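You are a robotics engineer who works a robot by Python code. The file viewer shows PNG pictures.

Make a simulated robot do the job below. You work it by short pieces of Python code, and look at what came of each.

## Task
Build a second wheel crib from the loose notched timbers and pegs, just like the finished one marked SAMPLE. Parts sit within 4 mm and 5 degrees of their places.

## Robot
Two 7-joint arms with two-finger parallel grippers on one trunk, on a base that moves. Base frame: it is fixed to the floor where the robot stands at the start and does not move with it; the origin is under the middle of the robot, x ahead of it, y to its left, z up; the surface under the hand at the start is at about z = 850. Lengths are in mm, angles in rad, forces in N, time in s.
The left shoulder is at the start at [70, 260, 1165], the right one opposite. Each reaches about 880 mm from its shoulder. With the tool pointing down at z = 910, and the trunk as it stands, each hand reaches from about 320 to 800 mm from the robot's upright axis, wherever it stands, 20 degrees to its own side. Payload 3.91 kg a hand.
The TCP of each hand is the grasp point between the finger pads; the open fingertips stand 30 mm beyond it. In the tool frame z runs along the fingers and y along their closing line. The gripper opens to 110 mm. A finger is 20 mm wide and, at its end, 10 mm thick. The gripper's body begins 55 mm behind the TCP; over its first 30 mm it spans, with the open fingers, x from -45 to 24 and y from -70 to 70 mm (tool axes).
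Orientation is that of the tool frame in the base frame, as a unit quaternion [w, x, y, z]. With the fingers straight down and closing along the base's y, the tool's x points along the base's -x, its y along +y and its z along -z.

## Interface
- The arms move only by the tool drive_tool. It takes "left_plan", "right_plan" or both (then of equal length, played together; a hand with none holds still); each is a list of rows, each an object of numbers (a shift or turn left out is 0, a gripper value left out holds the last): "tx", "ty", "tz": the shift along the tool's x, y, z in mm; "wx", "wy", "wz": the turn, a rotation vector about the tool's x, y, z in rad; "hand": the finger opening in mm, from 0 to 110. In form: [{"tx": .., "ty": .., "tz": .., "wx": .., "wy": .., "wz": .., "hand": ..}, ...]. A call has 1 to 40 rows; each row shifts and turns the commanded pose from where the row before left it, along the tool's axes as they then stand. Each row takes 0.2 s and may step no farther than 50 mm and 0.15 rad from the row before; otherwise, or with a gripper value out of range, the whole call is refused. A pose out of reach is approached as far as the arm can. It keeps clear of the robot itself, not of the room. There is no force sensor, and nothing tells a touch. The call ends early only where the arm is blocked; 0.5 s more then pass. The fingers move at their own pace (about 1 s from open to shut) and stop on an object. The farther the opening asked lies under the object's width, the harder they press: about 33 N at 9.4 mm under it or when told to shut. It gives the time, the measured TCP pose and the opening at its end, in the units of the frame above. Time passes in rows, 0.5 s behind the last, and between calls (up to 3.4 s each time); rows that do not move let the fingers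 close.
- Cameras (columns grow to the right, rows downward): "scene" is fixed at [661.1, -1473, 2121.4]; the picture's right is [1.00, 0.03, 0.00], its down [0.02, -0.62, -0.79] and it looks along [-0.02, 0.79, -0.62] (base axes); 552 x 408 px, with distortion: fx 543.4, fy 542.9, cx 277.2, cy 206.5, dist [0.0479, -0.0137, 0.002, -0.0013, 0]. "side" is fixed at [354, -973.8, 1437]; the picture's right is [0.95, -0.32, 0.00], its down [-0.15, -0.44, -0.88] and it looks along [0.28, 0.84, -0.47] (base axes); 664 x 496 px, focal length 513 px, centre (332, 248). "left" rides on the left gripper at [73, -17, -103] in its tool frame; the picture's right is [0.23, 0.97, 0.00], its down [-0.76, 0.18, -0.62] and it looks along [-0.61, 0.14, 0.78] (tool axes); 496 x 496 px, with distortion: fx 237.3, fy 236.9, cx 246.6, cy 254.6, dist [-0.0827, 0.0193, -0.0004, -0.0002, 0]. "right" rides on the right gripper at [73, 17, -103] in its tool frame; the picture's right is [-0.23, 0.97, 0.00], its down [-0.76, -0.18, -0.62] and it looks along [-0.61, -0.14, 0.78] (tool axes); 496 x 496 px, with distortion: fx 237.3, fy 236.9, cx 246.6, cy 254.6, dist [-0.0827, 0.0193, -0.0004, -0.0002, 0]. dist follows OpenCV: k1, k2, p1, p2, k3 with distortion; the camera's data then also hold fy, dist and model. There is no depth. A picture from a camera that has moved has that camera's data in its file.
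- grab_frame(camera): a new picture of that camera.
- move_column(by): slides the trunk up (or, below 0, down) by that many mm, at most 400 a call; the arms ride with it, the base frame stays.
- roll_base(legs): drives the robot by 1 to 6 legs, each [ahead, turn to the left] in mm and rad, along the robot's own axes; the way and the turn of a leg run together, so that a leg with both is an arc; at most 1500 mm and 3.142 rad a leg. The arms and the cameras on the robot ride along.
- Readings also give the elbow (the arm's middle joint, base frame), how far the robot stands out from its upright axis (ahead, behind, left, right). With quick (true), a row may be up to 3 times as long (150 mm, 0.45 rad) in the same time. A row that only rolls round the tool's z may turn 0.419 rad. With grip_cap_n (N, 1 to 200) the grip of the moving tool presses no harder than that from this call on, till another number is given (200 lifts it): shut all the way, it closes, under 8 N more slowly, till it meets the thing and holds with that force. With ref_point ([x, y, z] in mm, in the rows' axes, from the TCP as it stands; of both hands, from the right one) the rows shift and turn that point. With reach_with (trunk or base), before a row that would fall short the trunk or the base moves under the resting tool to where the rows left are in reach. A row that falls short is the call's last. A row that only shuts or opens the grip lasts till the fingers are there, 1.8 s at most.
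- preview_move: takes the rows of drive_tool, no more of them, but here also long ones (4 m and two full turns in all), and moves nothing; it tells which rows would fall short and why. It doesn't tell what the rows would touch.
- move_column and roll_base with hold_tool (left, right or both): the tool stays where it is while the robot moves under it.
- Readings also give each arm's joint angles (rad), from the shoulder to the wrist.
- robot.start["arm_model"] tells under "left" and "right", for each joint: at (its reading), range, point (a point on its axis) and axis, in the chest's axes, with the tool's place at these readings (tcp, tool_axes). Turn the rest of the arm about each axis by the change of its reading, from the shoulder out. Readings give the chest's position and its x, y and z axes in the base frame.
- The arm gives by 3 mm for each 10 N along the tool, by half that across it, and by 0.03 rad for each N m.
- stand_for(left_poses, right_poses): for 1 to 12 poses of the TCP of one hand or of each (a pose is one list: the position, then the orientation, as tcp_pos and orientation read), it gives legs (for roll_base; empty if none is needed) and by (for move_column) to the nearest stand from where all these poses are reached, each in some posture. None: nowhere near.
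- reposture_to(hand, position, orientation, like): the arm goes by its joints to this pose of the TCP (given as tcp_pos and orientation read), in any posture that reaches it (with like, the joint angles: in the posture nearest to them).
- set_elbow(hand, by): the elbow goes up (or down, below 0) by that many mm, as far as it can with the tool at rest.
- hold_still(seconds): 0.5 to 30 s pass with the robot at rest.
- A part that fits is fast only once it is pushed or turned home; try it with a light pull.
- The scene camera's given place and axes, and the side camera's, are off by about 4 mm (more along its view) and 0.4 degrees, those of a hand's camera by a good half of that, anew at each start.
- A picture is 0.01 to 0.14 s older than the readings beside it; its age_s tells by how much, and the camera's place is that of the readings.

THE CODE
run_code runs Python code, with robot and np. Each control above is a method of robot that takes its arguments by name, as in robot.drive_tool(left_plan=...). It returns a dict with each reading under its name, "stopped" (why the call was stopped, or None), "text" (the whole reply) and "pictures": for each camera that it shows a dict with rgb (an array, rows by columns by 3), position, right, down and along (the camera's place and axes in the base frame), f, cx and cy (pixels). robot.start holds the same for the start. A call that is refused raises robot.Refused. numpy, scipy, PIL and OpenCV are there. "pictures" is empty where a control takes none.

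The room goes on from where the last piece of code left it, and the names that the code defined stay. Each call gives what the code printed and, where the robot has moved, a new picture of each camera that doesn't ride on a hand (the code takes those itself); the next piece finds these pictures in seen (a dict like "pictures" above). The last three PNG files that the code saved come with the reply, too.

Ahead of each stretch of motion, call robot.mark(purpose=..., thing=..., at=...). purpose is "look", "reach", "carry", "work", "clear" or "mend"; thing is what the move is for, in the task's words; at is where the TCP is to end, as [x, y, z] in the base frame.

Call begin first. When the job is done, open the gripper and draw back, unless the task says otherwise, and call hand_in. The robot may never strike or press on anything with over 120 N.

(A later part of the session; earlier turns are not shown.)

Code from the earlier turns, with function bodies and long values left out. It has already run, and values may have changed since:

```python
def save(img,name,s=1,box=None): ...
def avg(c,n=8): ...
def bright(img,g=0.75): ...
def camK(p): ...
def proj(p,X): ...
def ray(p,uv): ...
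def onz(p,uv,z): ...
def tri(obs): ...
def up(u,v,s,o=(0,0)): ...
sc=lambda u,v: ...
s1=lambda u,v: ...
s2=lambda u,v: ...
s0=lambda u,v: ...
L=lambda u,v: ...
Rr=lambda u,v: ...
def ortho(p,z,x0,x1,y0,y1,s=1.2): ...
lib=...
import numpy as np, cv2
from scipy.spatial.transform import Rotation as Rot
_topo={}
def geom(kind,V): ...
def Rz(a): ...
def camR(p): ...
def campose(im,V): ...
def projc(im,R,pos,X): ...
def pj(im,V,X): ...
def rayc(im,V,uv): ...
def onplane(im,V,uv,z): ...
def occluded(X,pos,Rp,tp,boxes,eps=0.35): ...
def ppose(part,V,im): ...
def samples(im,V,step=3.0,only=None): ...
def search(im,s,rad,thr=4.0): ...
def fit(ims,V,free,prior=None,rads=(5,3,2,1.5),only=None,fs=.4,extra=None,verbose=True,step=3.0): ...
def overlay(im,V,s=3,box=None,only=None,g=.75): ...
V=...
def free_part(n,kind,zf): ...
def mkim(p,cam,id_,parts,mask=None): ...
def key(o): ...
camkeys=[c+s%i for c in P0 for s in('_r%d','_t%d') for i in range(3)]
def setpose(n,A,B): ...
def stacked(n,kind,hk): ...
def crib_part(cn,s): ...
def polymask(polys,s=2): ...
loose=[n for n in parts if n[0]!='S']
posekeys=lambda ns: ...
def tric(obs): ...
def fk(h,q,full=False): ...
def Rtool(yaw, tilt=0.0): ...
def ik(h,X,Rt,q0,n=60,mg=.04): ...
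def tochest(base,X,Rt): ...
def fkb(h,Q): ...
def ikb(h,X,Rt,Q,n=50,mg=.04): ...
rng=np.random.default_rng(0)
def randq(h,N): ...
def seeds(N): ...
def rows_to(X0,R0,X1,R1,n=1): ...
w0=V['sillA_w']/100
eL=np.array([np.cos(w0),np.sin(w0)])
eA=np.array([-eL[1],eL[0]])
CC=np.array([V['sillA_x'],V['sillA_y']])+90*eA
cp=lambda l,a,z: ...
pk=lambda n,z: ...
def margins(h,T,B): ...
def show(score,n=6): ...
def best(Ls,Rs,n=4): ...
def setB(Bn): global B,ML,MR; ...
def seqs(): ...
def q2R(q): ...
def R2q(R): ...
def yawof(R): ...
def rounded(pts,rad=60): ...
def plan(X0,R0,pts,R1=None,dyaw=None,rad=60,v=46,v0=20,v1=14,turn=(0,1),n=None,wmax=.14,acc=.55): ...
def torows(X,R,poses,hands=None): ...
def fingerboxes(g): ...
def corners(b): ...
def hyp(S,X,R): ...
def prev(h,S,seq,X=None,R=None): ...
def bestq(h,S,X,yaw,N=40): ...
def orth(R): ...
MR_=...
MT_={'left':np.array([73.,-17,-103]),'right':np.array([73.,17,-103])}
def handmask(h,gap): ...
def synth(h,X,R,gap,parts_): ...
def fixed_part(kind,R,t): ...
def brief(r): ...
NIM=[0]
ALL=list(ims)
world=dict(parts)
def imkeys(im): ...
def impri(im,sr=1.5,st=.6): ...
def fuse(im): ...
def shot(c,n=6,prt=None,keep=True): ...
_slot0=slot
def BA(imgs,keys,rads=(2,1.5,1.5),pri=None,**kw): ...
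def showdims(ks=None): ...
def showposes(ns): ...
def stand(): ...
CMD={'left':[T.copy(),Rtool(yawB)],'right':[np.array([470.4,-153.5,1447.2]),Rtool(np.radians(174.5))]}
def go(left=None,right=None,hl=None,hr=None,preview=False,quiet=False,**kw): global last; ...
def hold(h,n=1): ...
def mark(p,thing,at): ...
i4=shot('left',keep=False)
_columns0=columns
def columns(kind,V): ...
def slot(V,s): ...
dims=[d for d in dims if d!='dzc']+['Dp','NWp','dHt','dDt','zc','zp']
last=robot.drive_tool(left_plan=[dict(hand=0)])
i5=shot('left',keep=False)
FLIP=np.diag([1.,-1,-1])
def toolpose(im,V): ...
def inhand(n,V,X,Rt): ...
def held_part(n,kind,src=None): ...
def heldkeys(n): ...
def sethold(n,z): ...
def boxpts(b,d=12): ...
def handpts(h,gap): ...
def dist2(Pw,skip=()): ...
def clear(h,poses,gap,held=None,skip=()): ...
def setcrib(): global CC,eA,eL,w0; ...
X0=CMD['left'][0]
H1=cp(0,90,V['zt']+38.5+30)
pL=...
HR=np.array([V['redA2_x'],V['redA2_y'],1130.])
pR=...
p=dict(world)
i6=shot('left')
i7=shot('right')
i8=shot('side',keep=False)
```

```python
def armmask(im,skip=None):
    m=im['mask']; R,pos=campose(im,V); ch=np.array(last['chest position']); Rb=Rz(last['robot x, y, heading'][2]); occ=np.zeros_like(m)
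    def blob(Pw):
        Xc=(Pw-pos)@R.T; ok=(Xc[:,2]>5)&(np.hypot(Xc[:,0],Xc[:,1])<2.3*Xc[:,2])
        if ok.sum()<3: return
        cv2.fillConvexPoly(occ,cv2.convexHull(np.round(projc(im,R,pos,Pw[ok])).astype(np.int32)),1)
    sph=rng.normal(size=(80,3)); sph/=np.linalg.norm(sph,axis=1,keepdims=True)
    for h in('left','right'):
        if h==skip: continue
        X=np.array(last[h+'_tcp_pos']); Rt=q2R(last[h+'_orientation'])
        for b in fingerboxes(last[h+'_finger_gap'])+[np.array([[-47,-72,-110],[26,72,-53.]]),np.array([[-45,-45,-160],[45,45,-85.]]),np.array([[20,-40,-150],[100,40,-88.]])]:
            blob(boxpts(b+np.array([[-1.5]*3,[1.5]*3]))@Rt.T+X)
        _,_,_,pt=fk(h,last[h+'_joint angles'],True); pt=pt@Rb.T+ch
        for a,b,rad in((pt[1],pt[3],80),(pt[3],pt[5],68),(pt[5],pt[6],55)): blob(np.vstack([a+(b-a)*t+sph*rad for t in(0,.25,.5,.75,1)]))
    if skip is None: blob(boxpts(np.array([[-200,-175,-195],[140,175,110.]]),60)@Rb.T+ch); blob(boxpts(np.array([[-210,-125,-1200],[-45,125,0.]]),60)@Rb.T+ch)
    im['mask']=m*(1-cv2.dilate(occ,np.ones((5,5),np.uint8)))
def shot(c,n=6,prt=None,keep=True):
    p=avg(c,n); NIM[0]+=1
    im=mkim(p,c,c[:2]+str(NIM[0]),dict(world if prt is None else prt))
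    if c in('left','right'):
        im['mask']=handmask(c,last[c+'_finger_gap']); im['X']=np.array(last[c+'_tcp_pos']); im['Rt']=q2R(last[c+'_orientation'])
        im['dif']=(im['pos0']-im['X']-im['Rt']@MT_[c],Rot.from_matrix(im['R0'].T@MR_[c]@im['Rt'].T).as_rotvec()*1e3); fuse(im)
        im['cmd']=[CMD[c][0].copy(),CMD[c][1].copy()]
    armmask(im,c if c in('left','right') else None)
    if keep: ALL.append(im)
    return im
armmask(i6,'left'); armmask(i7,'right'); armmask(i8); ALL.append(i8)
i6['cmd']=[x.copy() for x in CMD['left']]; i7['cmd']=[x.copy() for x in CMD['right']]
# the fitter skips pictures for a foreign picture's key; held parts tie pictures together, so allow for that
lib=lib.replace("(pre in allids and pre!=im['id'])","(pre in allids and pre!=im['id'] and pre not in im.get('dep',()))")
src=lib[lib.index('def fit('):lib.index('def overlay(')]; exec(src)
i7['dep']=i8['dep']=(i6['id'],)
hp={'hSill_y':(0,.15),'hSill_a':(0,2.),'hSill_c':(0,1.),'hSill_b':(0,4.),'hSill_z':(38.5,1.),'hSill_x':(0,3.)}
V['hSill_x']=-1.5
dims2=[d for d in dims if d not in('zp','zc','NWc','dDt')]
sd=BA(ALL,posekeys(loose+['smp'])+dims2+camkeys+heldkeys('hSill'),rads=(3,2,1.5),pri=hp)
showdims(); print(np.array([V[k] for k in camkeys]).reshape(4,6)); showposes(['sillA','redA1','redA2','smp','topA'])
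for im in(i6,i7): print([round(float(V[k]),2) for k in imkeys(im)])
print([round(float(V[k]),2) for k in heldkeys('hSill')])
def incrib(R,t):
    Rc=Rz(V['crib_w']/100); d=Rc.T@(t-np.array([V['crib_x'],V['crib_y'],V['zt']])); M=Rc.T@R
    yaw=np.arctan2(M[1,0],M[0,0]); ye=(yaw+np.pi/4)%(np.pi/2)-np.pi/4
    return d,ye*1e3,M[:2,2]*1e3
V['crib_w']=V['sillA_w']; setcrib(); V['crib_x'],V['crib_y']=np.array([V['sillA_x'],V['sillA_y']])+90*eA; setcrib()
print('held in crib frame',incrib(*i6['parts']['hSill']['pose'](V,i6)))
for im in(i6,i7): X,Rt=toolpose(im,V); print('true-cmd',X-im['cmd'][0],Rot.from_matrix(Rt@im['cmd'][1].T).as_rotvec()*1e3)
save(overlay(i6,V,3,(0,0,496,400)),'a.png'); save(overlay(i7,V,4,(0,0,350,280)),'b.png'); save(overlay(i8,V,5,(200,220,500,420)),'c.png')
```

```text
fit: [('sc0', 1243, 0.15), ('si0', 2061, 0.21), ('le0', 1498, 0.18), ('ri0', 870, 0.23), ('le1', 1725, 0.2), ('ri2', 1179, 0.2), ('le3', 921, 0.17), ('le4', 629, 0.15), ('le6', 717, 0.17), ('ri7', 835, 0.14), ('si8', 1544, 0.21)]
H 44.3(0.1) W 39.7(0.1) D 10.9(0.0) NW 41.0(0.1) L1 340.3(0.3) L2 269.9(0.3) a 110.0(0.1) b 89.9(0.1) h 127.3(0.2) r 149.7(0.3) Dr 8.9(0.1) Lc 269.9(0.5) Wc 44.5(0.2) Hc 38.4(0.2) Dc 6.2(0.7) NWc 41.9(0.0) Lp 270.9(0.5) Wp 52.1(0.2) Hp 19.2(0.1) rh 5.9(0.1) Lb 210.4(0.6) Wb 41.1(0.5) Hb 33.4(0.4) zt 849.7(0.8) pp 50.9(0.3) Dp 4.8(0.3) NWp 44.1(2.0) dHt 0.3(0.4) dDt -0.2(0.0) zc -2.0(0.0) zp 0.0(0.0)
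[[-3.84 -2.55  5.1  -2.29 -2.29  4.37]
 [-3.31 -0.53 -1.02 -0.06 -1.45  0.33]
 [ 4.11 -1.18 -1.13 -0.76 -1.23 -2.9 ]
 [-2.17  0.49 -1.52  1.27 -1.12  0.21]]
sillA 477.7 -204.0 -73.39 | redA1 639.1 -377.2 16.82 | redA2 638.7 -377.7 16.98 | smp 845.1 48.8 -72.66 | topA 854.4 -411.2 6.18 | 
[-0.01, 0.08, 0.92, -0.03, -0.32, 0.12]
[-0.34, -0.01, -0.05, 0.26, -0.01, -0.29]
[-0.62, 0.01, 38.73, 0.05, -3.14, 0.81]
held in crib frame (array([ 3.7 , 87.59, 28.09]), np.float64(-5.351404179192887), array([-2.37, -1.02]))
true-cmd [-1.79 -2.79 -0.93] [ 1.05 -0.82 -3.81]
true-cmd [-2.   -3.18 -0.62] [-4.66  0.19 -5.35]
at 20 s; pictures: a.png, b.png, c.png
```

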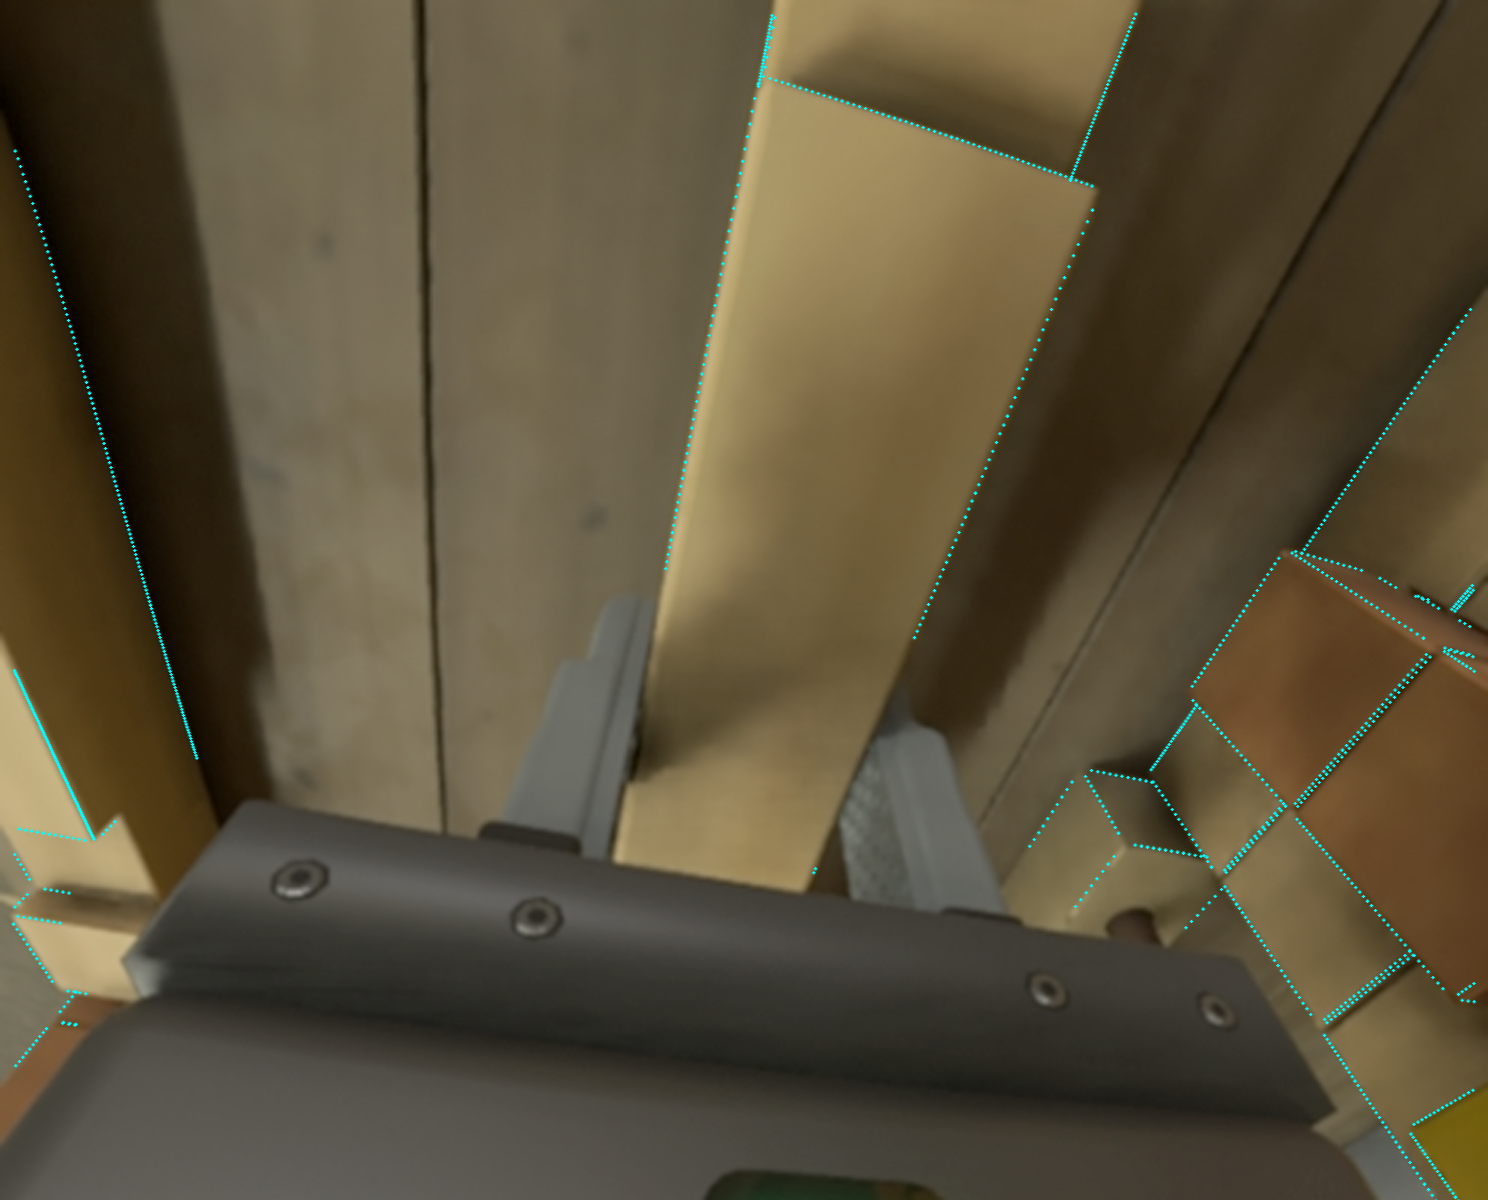

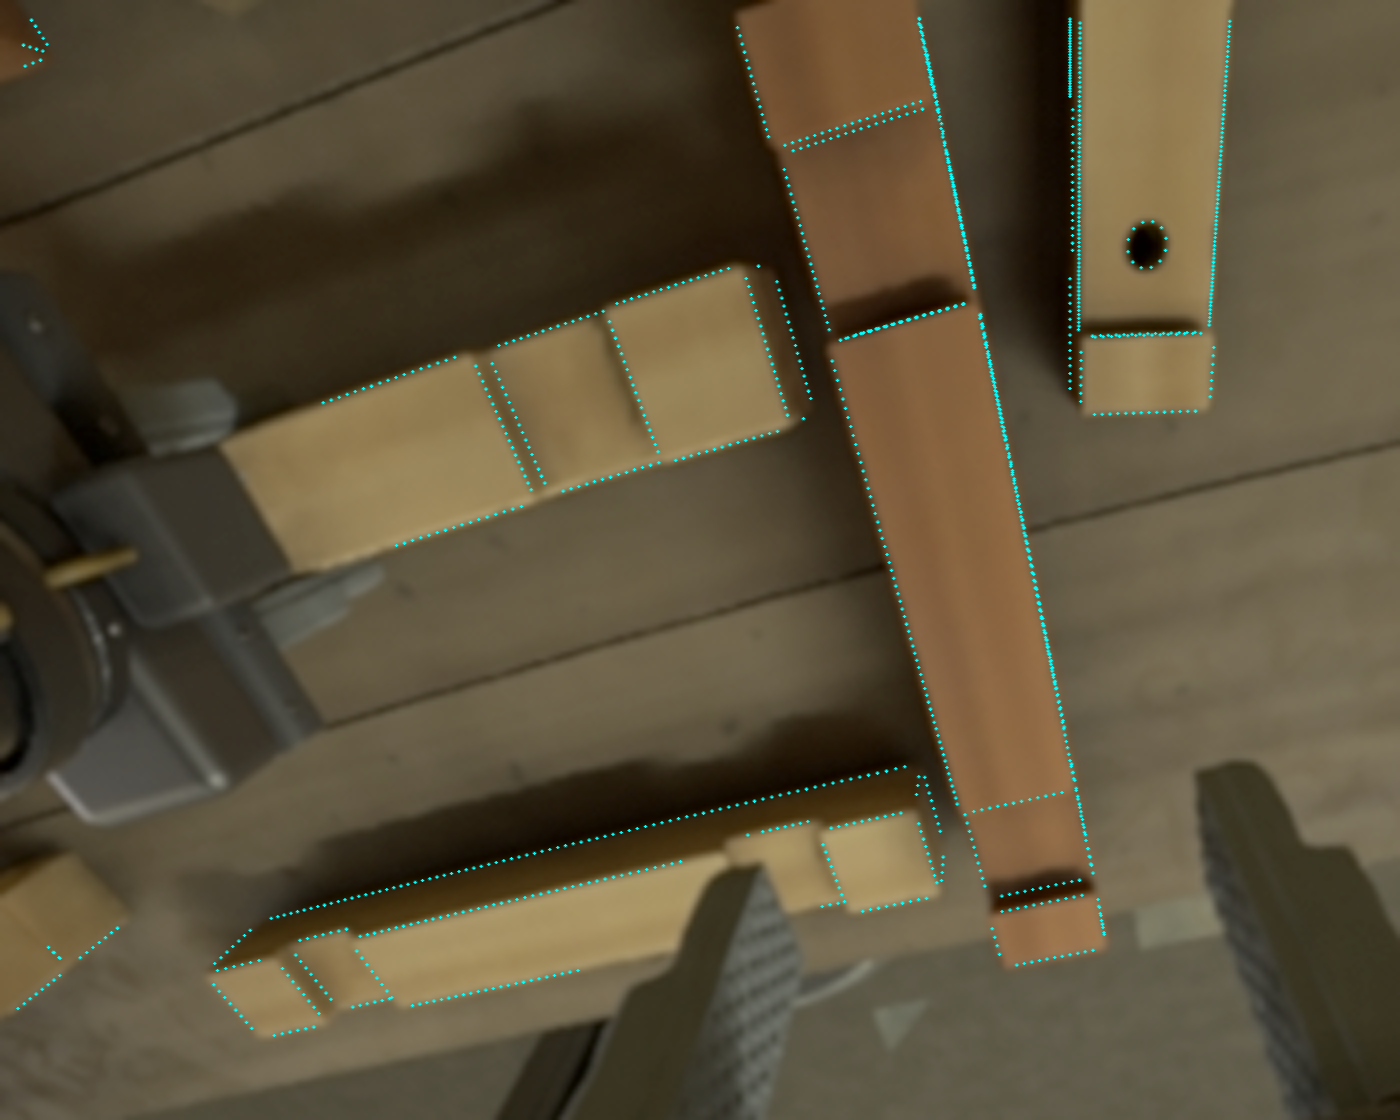

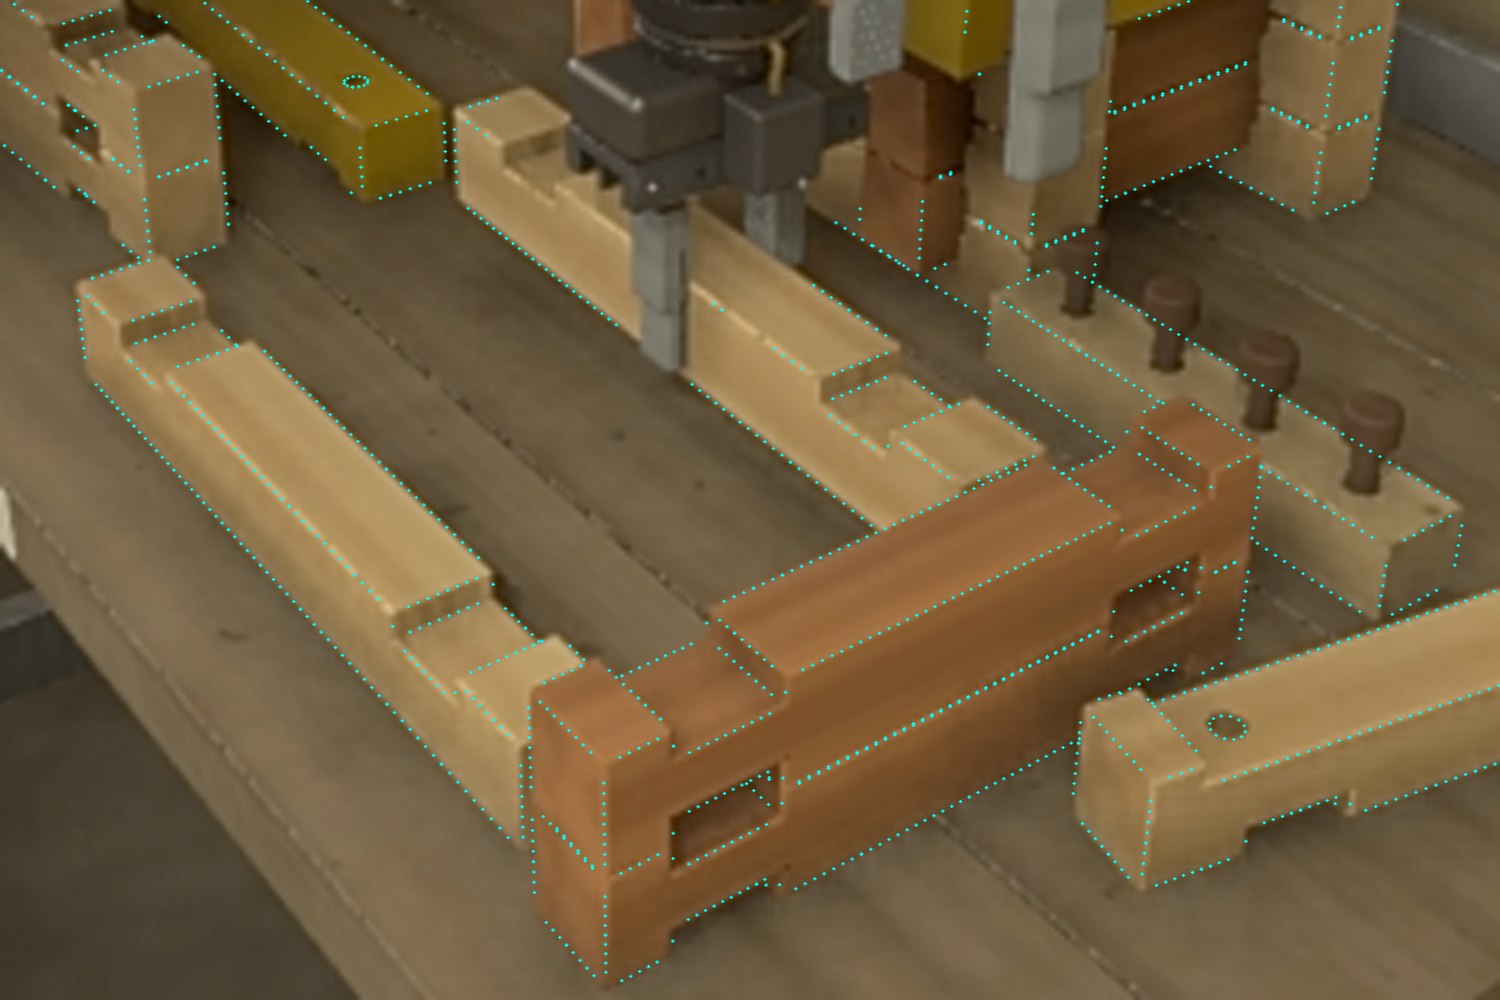

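```python
def slotpose(s,dz=0,dl=0,da=0):
    w,t=slot(V,s); Rc=Rz(V['crib_w']/100)
    return Rc@Rz(w),Rc@(np.array(t,float)+[dl,da,dz])+np.array([V['crib_x'],V['crib_y'],V['zt']])
def corrected(h,cur,tgt,tilt=1.0):
    R,t=cur; Rs,ts=tgt
    if (R[:,0]@Rs[:,0])<0: Rs=Rs@Rz(np.pi)
    w=Rot.from_matrix(Rs@R.T).as_rotvec(); w[:2]*=tilt; D=Rot.from_rotvec(w).as_matrix()
    X,Rt=CMD[h]; return ts+D@(X-t),D@Rt
def measure(h,hn,kind,other=True,side=True,extra=(),pri=None,rads=(3,2,1.5,1.5),old=(),show=None):
    a=shot(h); a['parts'][hn]=held_part(hn,kind); I=[a]
    for c in ([{'left':'right','right':'left'}[h]] if other else [])+(['side'] if side else []):
        b=shot(c); b['parts'][hn]=held_part(hn,kind,a); b['dep']=(a['id'],); I.append(b)
    ks=heldkeys(hn)+list(extra); pr={hn+'_y':(0,.15),hn+'_a':(0,2.),hn+'_c':(0,1.),hn+'_b':(0,3.),hn+'_z':(HZ[hn],.8),hn+'_x':(0,3.)}
    for im in I:
        if im['cam']!='side': ks+=imkeys(im); pr.update(impri(im,.8,.5))
    pr.update(pri or {})
    sd=fit(I+list(old),V,ks,pr,rads=rads)
    cur=a['parts'][hn]['pose'](V,a); d,ye,tl=incrib(*cur)
    X,Rt=toolpose(a,V)
    print('held in crib frame',d,'yaw %.1f mrad'%ye,'tilt',tl.round(1),'| in hand',np.array([V[k] for k in heldkeys(hn)]),'| true-cmd',(X-CMD[h][0]).round(1),(Rot.from_matrix(Rt@CMD[h][1].T).as_rotvec()*1e3).round(1),'| corr',np.array([V[k] for k in imkeys(a)]).round(1))
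    return cur,I
HZ={'hSill':38.5}
cur=i6['parts']['hSill']['pose'](V,i6)
X,R=corrected('left',cur,slotpose(('sill',1),3),tilt=.7)
go(left=plan(*CMD['left'],[X],R,v0=14,v1=6))
cur,I=measure('left','hSill','sill')
print(last['robot x, y, heading'],last['chest axes'],last['chest position'],I[0]['dif'],I[1]['dif'])
```

```text
t21.3 left n3 cmd [ 651.8 -149.2  892.4] yaw 106.88 read-cmd [ 0.3 -2.3 -2.4] [-1.4 -1.2  2.1] gap 39.7 chest 1400.5 [ 1.24 -0.14 -1.98  1.05 -1.1  -0.12  1.62]
fit: [('le9', 476, 0.13), ('ri10', 837, 0.15), ('si11', 1502, 0.22)]
held in crib frame [ 0.01 90.78  3.29] yaw 3.6 mrad tilt [-0.9  0.1] | in hand [-0.62  0.01 38.25  0.16 -0.99  0.76] | true-cmd [-1.  -2.5 -1.1] [-1.3 -1.2 -0.2] | corr [-0.1 -0.2  1.1 -0.7  0.6 -0.5]
[162.7, -92.4, -0.097] [[0.9954, -0.0962, -0.0005], [0.0962, 0.9954, 0.0002], [0.0005, -0.0003, 1.0]] [161.3, -91.1, 1400.5] (array([-1.31,  0.66,  1.1 ]), array([-0.24,  1.03, -2.67])) (array([-2.02, -0.98, -0.04]), array([2.64, 1.28, 1.74]))
at 21 s; pictures: scene, side
```

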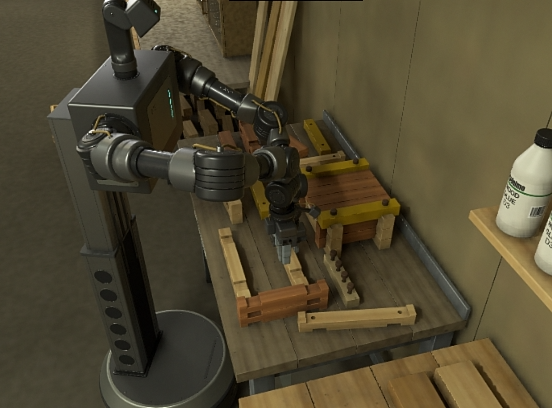

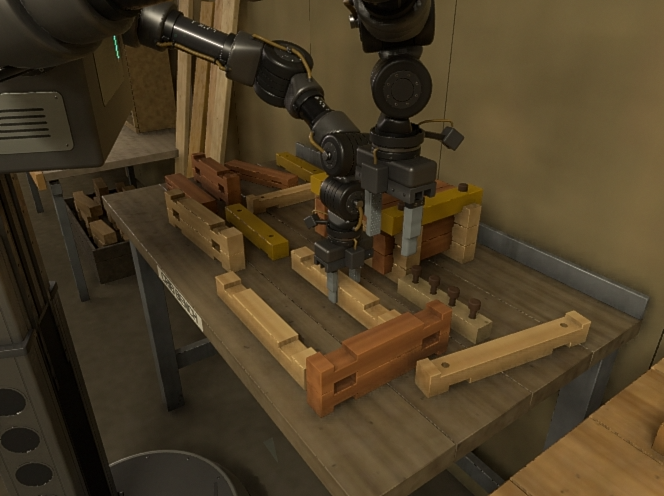

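```python
X,R=corrected('left',cur,slotpose(('sill',1),-0.5),tilt=0)
go(left=plan(*CMD['left'],[X],R,n=2))
cur,I=measure('left','hSill','sill')
sd=BA(ALL[-12:]+[ALL[1],ALL[4],ALL[5]],posekeys(['sillA','redA1','redA2','smp','topA','blk'])+camkeys+heldkeys('hSill')+['zt'],rads=(1.5,1.5),pri=hp)
V['crib_w']=V['sillA_w']; setcrib(); V['crib_x'],V['crib_y']=np.array([V['sillA_x'],V['sillA_y']])+90*eA; setcrib()
cur=I[0]['parts']['hSill']['pose'](V,I[0]); print(incrib(*cur),V['zt']); print(np.array([V[k] for k in camkeys]).reshape(4,6))
```

```text
t21.9 left n2 cmd [ 650.9 -149.5  888.6] yaw 106.67 read-cmd [ 0.7 -0.  -0.1] [-1.4 -1.2  5.7] gap 39.9 chest 1400.5 [ 1.23 -0.14 -1.98  1.04 -1.09 -0.12  1.61]
fit: [('le12', 451, 0.15), ('ri13', 843, 0.15), ('si14', 1493, 0.22)]
held in crib frame [-0.88 90.37 -0.1 ] yaw 3.1 mrad tilt [-1.   0.3] | in hand [-0.62  0.01 38.18  0.12 -0.93  0.93] | true-cmd [-0.8 -1.5 -0.8] [-1.5 -1.   3. ] | corr [-0.2  0.4  1.3 -0.1  0.5  0.1]
fit: [('ri2', 1173, 0.2), ('le3', 904, 0.16), ('le4', 616, 0.16), ('le6', 718, 0.17), ('ri7', 836, 0.13), ('si8', 1536, 0.2), ('le9', 473, 0.13), ('ri10', 837, 0.14), ('si11', 1495, 0.22), ('le12', 446, 0.14), ('ri13', 844, 0.14), ('si14', 1489, 0.22), ('si0', 2058, 0.21), ('le1', 1729, 0.2), ('ri2', 1173, 0.2)]
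<string>:49: RuntimeWarning: invalid value encountered in sqrt
(array([-0.97, 90.28, -0.19]), np.float64(2.692533375824091), array([-1.95,  0.79])) 849.3068793560963
[[ 0.    0.    0.    0.   -0.   -0.  ]
 [-3.36 -0.65 -1.21  0.05 -1.18  0.77]
 [ 4.06 -0.81 -0.75 -0.83 -1.29 -2.61]
 [-3.61  0.81 -1.56  1.23 -1.93  0.27]]
at 22 s; pictures: scene, side
```

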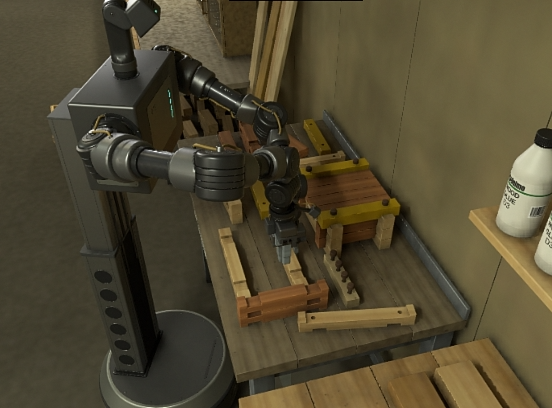

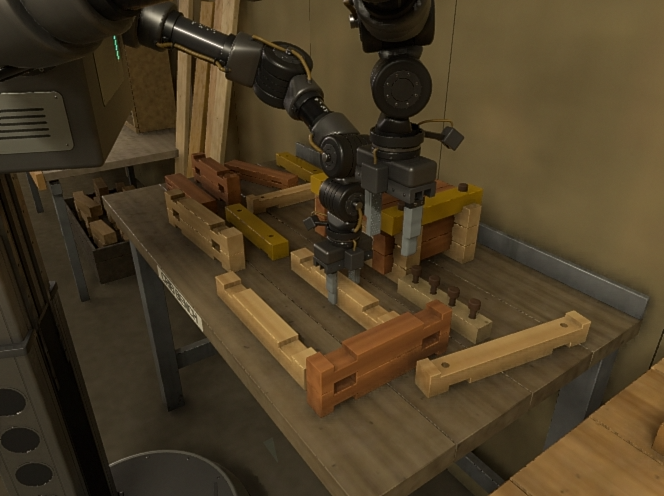

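```python
for k,v in zip(camkeys[:6],[-3.84,-2.55,5.1,-2.29,-2.29,4.37]): V[k]=v
X,R=corrected('left',cur,slotpose(('sill',1),-0.19,dl=-.1),tilt=0)
go(left=plan(*CMD['left'],[X],R,n=1))
cur,I=measure('left','hSill','sill')
```

```text
t22.5 left n1 cmd [ 650.9 -150.4  888.6] yaw 106.51 read-cmd [-0.4 -1.2  0.7] [-3.   0.   2.8] gap 39.6 chest 1400.5 [ 1.23 -0.14 -1.98  1.04 -1.09 -0.12  1.61]
fit: [('le15', 466, 0.16), ('ri16', 849, 0.14), ('si17', 1487, 0.21)]
held in crib frame [-0.31 89.27 -0.22] yaw -0.9 mrad tilt [1.2 1. ] | in hand [-0.72  0.03 38.55  0.2   0.12  0.83] | true-cmd [-1.5 -1.3 -1. ] [-0.6 -0.1  1.9] | corr [ 0.   0.2 -0.1 -0.6 -0.7  0.9]
at 23 s; pictures: scene, side
```

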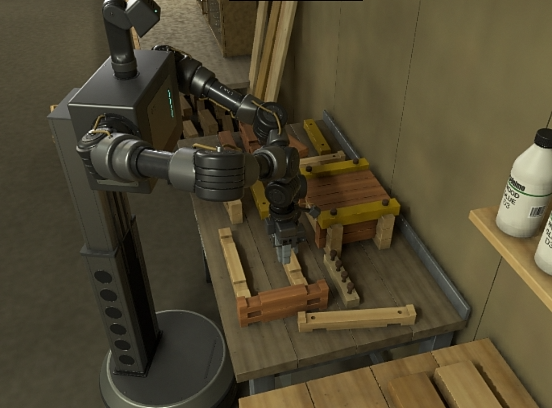

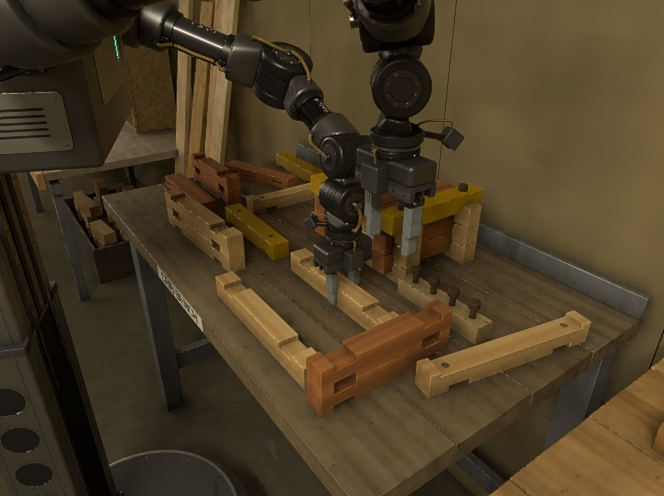

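```python
byid=lambda s:[im for im in ALL if im['id']==s][0]
def shift(a,b,box):
    A=cv2.cvtColor(a['F'],cv2.COLOR_RGB2GRAY)[box[1]:box[3],box[0]:box[2]]; B_=cv2.cvtColor(b['F'],cv2.COLOR_RGB2GRAY)[box[1]:box[3],box[0]:box[2]]
    M=np.eye(2,3,dtype=np.float32); cc,M=cv2.findTransformECC(A,B_,M,cv2.MOTION_TRANSLATION,(3,100,1e-6),None,1); return M[:,2].round(2)
for a,b in(('ri10','ri13'),('ri13','ri16')):
    print(a,b,'held',shift(byid(a),byid(b),(90,55,195,140)),'sillA',shift(byid(a),byid(b),(45,200,160,265)),'topA',shift(byid(a),byid(b),(260,20,320,110)))
for a,b in(('le9','le12'),('le12','le15')):
    print(a,b,'held',shift(byid(a),byid(b),(230,10,390,120)),'table',shift(byid(a),byid(b),(80,40,210,240)))
for a,b in(('si11','si14'),('si14','si17')): print(a,b,shift(byid(a),byid(b),(285,240,315,275)),shift(byid(a),byid(b),(360,285,400,310)))
for s in('ri7','ri10','ri13','ri16','le9','le12','le15'):
    im=byid(s); X,Rt=toolpose(im,V); print(s,X,(Rot.from_matrix(Rt@Rtool(w0+(np.pi/2 if s[0]=='r' else np.pi)).T).as_rotvec()*1e3).round(1),'reading',im['X'],'dif',im.get('dif'))
```

```text
ri10 ri13 held [0.31 0.68] sillA [ 0.03 -0.02] topA [ 0.1  -0.01]
ri13 ri16 held [1.14 0.95] sillA [-0.02 -0.09] topA [-0.02 -0.12]
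le9 le12 held [-0.    0.04] table [-1.71  2.85]
le12 le15 held [-0.02 -0.05] table [ 1.76 -1.17]
si11 si14 [-0.4  1.2] [-0.63  1.08]
si14 si17 [-0.13  0.45] [-0.07  0.59]
ri7 [ 636.79 -381.9  1129.28] [-4.7  0.1  1.2] reading [ 637.8 -381.4 1129.1] dif None
ri10 [ 637.09 -382.06 1129.42] [-4.7  0.   2.1] reading [ 638.2 -381.4 1129.2] dif (array([-2.02, -0.98, -0.04]), array([2.64, 1.28, 1.74]))
ri13 [ 637.06 -381.91 1129.42] [-4.7  0.   2.2] reading [ 638.1 -381.3 1129.2] dif (array([-2.02, -0.98, -0.04]), array([2.55, 1.28, 1.83]))
ri16 [ 636.94 -381.96 1129.45] [-4.7 -0.   2.2] reading [ 638.  -381.4 1129.2] dif (array([-2.02, -0.88, -0.04]), array([2.64, 1.21, 1.92]))
le9 [ 650.79 -151.42  891.09] [-0.   0.4  4.6] reading [ 652.1 -151.5  890. ] dif (array([-1.31,  0.66,  1.1 ]), array([-0.24,  1.03, -2.67]))
le12 [ 650.12 -150.67  887.65] [-0.2  0.4  4.1] reading [ 651.6 -149.5  888.5] dif (array([-2.81, -1.74, -1.8 ]), array([-1.03,  2.46, -3.84]))
le15 [ 649.35 -151.71  887.64] [ 0.8  1.  -0. ] reading [ 650.5 -151.6  889.3] dif (array([-1.19, -0.02, -0.84]), array([ 4.7 , -0.15, -2.07]))
at 23 s; pictures: none, as the robot has not moved
```

```python
X,R=CMD['left']
go(left=plan(X,R,[X+np.r_[.75*eA+.1*eL,0]],R,n=2))
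cur,I=measure('left','hSill','sill')
```

```text
t23.1 left n2 cmd [ 651.6 -150.3  888.6] yaw 106.51 read-cmd [-0.   0.1 -1. ] [-3.   0.  -4.4] gap 39.6 chest 1400.5 [ 1.23 -0.14 -1.98  1.04 -1.09 -0.11  1.6 ]
fit: [('le18', 463, 0.15), ('ri19', 842, 0.14), ('si20', 1489, 0.21)]
held in crib frame [-0.55 90.77 -0.33] yaw -7.3 mrad tilt [0.1 0.9] | in hand [-0.71  0.03 38.62  0.07  0.18  0.8 ] | true-cmd [-0.9 -0.7 -1. ] [-1.7 -0.4 -4.6] | corr [-0.2 -0.2  0.4 -0.9  0.4  0.3]
at 23 s; pictures: scene, side
```

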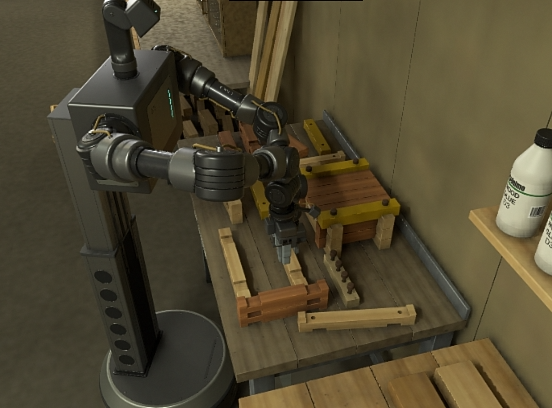

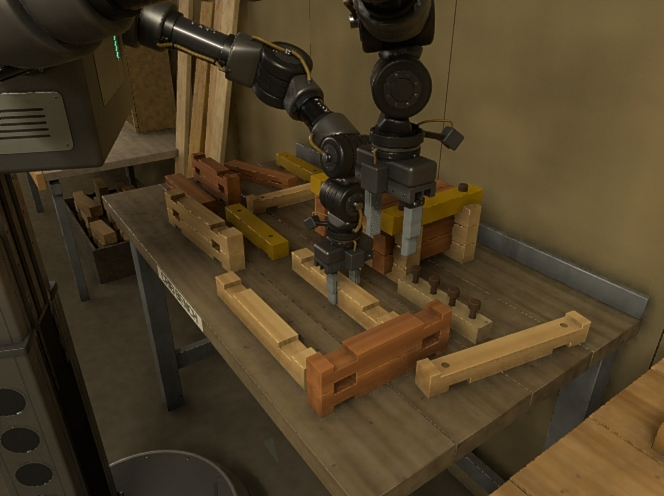

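```python
print(last['left_joint angles'],last['left_tcp_pos'],last['left_orientation'])
last=robot.hold_still(seconds=1.5)
print(last['left_joint angles'],last['left_tcp_pos'],last['left_orientation'])
cur,I=measure('left','hSill','sill')
print(shift(byid('le18'),I[0],(80,40,210,240)),shift(byid('ri19'),I[1],(90,55,195,140)),shift(byid('ri19'),I[1],(260,20,320,110)))
```

```text
[1.23, -0.141, -1.984, 1.037, -1.093, -0.113, 1.604] [651.6, -150.2, 887.6] [0.0, 0.6, 0.8, -0.001]
[1.23, -0.141, -1.984, 1.037, -1.093, -0.113, 1.604] [651.7, -150.1, 887.6] [0.0, 0.6, 0.8, 0.0]
fit: [('le21', 457, 0.14), ('ri22', 850, 0.13), ('si23', 1499, 0.22)]
held in crib frame [-0.57 90.75 -0.17] yaw -7.0 mrad tilt [0.5 0.3] | in hand [-0.72  0.04 38.54  0.16 -0.03  0.67] | true-cmd [-0.9 -0.7 -0.9] [-0.9 -0.9 -4.4] | corr [-0.2 -0.4  0.1 -1.1  0.4  0.2]
[-0.06  0.21] [0.   0.04] [0.05 0.08]
at 25 s; pictures: scene, side
```

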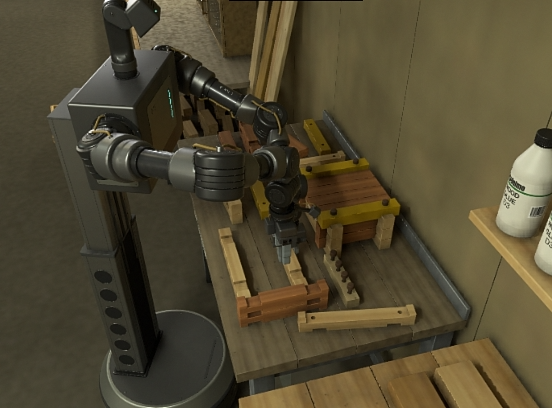

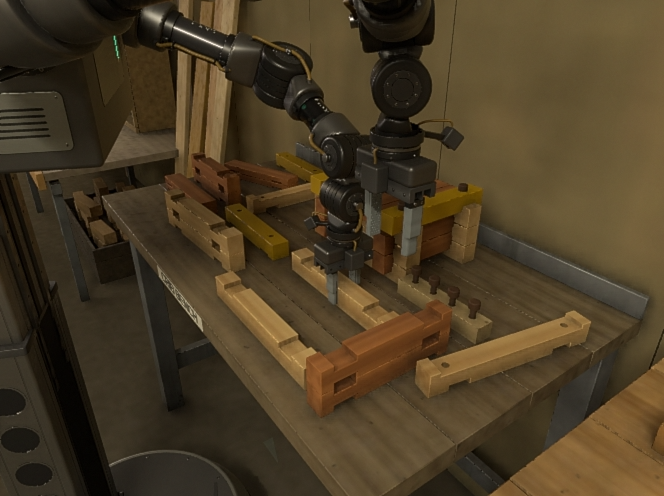

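```python
X,R=CMD['left']
go(left=[(X+np.r_[-.45*eA+.15*eL,0],Rz(.004)@R)])
cur,I=measure('left','hSill','sill'); print(last['left_joint angles'])
```

```text
t25.0 left n1 cmd [ 651.2 -150.6  888.6] yaw 106.74 read-cmd [ 0.7  0.2 -1. ] [-1.4 -1.2 -1.2] gap 39.6 chest 1400.5 [ 1.23 -0.14 -1.98  1.03 -1.09 -0.11  1.61]
fit: [('le24', 458, 0.14), ('ri25', 851, 0.14), ('si26', 1489, 0.21)]
held in crib frame [-0.49 91.09 -0.22] yaw 1.2 mrad tilt [0.8 0.6] | in hand [-0.7   0.03 38.54  0.22  0.35  0.71] | true-cmd [-0.2 -0.5 -1. ] [-1.1 -0.7 -0.1] | corr [-0.1 -0.2 -0.1 -0.6  0.  -0.4]
[1.229, -0.143, -1.983, 1.035, -1.094, -0.113, 1.609]
at 25 s; pictures: scene, side
```

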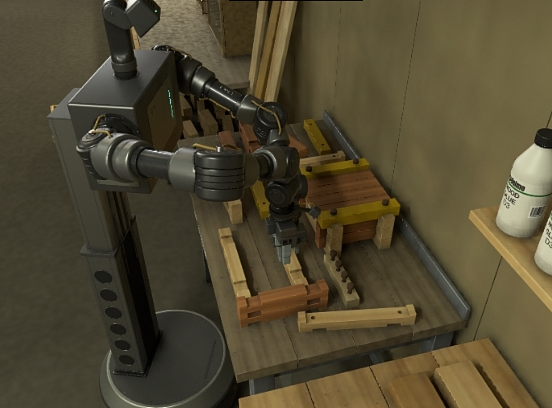

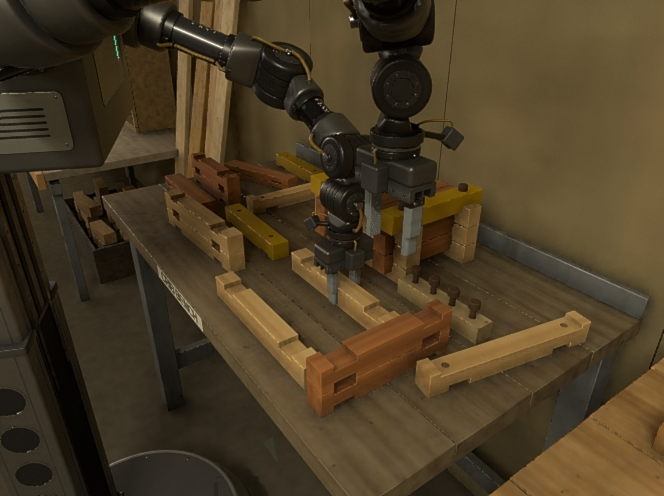

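```python
X,R=CMD['left']
go(left=[(X+np.r_[-.55*eA+.2*eL,0],R)])
cur,I=measure('left','hSill','sill'); print(last['left_joint angles'])
```

```text
t25.4 left n1 cmd [ 650.7 -150.9  888.6] yaw 106.74 read-cmd [ 0.6  0.4 -1. ] [ 1.4 -0.8 -1.2] gap 39.6 chest 1400.5 [ 1.23 -0.14 -1.98  1.04 -1.1  -0.12  1.61]
fit: [('le27', 454, 0.17), ('ri28', 850, 0.14), ('si29', 1487, 0.21)]
held in crib frame [-0.34 90.37 -0.07] yaw 1.3 mrad tilt [1.5 0.5] | in hand [-0.74  0.03 38.47  0.13 -0.72  0.82] | true-cmd [-0.4 -0.5 -0.9] [ 0.6 -0.1  0.1] | corr [-0.3 -0.3 -0.1 -0.8 -0.3  0.1]
[1.229, -0.141, -1.983, 1.037, -1.096, -0.117, 1.613]
at 25 s; pictures: scene, side
```

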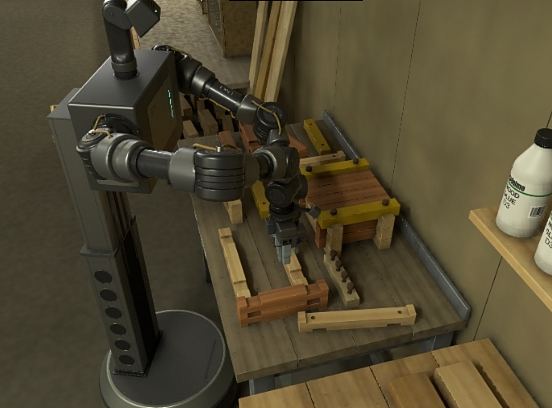

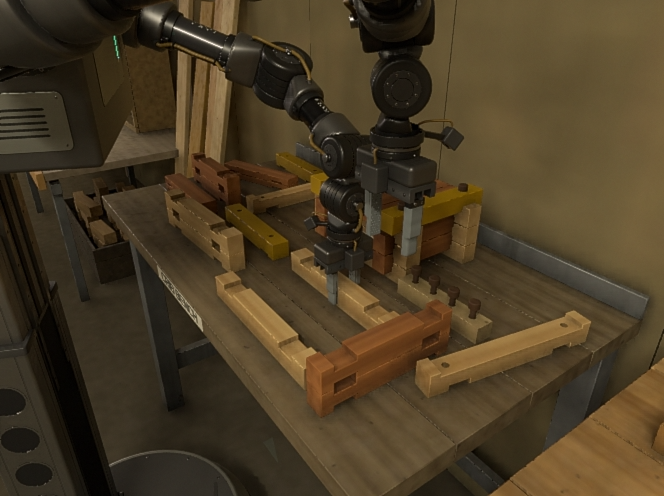

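```python
def rebase(h,im,g=.6):
    X,Rt=toolpose(im,V); w=Rot.from_matrix(Rt@CMD[h][1].T).as_rotvec()
    CMD[h]=[CMD[h][0]+g*(X-CMD[h][0]),Rot.from_rotvec(g*w).as_matrix()@CMD[h][1]]
def rebase_read(h,g=.5):
    w=Rot.from_matrix(q2R(last[h+'_orientation'])@CMD[h][1].T).as_rotvec()
    CMD[h]=[CMD[h][0]+g*(np.array(last[h+'_tcp_pos'])-CMD[h][0]),Rot.from_rotvec(g*w).as_matrix()@CMD[h][1]]
def placed(n,kind,s,R,t):
    V[n+'_x'],V[n+'_y']=t[:2]; V[n+'_w']=np.arctan2(R[1,0],R[0,0])*100
    world[n]=dict(kind=kind,pose=lambda V,im:(Rz(V[n+'_w']*1e-2),np.array([V[n+'_x'],V[n+'_y'],V['zt']+slot(V,s)[1][2]])))
CMD['left'][0]+=np.array([-.7,-1.1,-1.0]); rebase('right',I[1],.7)
placed('sillF','sill',('sill',1),*cur)
def grasp_pose(n,yawnear,dz=38.5):
    R,t=world[n]['pose'](V,None); y=np.arctan2(R[1,0],R[0,0])
    if np.cos(y-np.radians(yawnear))<0: y+=np.pi
    return t+[0,0,dz],Rtool(y)
GR,RR=grasp_pose('redA2',17); GL,RL=grasp_pose('redB2',106)
X0=CMD['left'][0]; HL=GL+[0,0,115]
pL=hold('left')+plan(*CMD['left'],[[X0[0],X0[1],1020],[590,150,1050],HL],RL,rad=[70,150],v0=20,v1=25)
pR=plan(*CMD['right'],[GR+[0,0,80],GR],RR,turn=(0,.5),v=30)
pR=hold('right',max(0,len(pL)-len(pR)-4))+pR
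clear('left',pL[::2],62); clear('right',pR[-6:],66,skip=('redA2',)); print(len(pL),len(pR))
mark('clear','second sill timber',HL)
last=robot.drive_tool(left_plan=[dict(hand=62)])
mark('reach','cross timbers of the second course',GR)
go(left=pL[1:],right=pR[1:])
a=shot('left'); b=shot('right'); c=shot('side')
sd=BA([a,b,c],posekeys(['sillF','redA2','redB2','redB1']),rads=(3,2,1.5))
print(incrib(*world['sillF']['pose'](V,None))); showposes(['redA2','redB2'])
for h,im in(('left',a),('right',b)): X,Rt=toolpose(im,V); print(h,'true-cmd',X-CMD[h][0],Rot.from_matrix(Rt@CMD[h][1].T).as_rotvec()*1e3)
X,Rt=toolpose(b,V); R,t=world['redA2']['pose'](V,None); print('redA2 in tool',Rt.T@(t-X),(Rt.T@R)[1,0])
save(overlay(a,V,3,(0,0,496,400)),'a.png'); save(overlay(b,V,3,(0,0,496,400)),'b.png')
```

```text
clear left sillF:11 sillF:34 Scap1:61 Splank-1:56 Scap-1:46 Scap-1:46 Stop-1:114 redB2:104 redB2:81 redB2:80
clear right redA1:130 redA1:104 redA1:77 redA1:51 redA1:28 redA1:15
20 16
t30.6 left n19 cmd [ 481.8  534.2 1047.1] yaw 106.50 read-cmd [0.8 2.5 0.9] [-0.4  2.8  2.9] gap 61.8 chest 1396.6 [ 1.68  1.74 -1.97  1.75 -1.29 -0.07  0.4 ]
t30.6 right n19 cmd [ 638.8 -377.6  932.1] yaw 16.93 read-cmd [1.  2.3 0.4] [ 3.7  2.6 -0.4] gap 66.3 chest 1396.6 [ 1.45  0.46 -2.13  1.58 -0.95 -0.11 -0.85]
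fit: [('le30', 1194, 0.24), ('ri31', 632, 0.13), ('si32', 1318, 0.23)]
(array([ 0.29, 90.62,  0.  ]), np.float64(5.363023141751189), array([0., 0.]))
redA2 639.0 -378.2 17.1 | redB2 480.2 533.5 -73.73 | 
left true-cmd [0.55 2.34 0.5 ] [-0.11  1.67  3.89]
right true-cmd [0.88 1.   0.15] [ 3.77  2.29 -1.73]
redA2 in tool [-1.08  1.58 38.65] -0.0046209031108154705
at 31 s; pictures: scene, side, a.png, b.png
```

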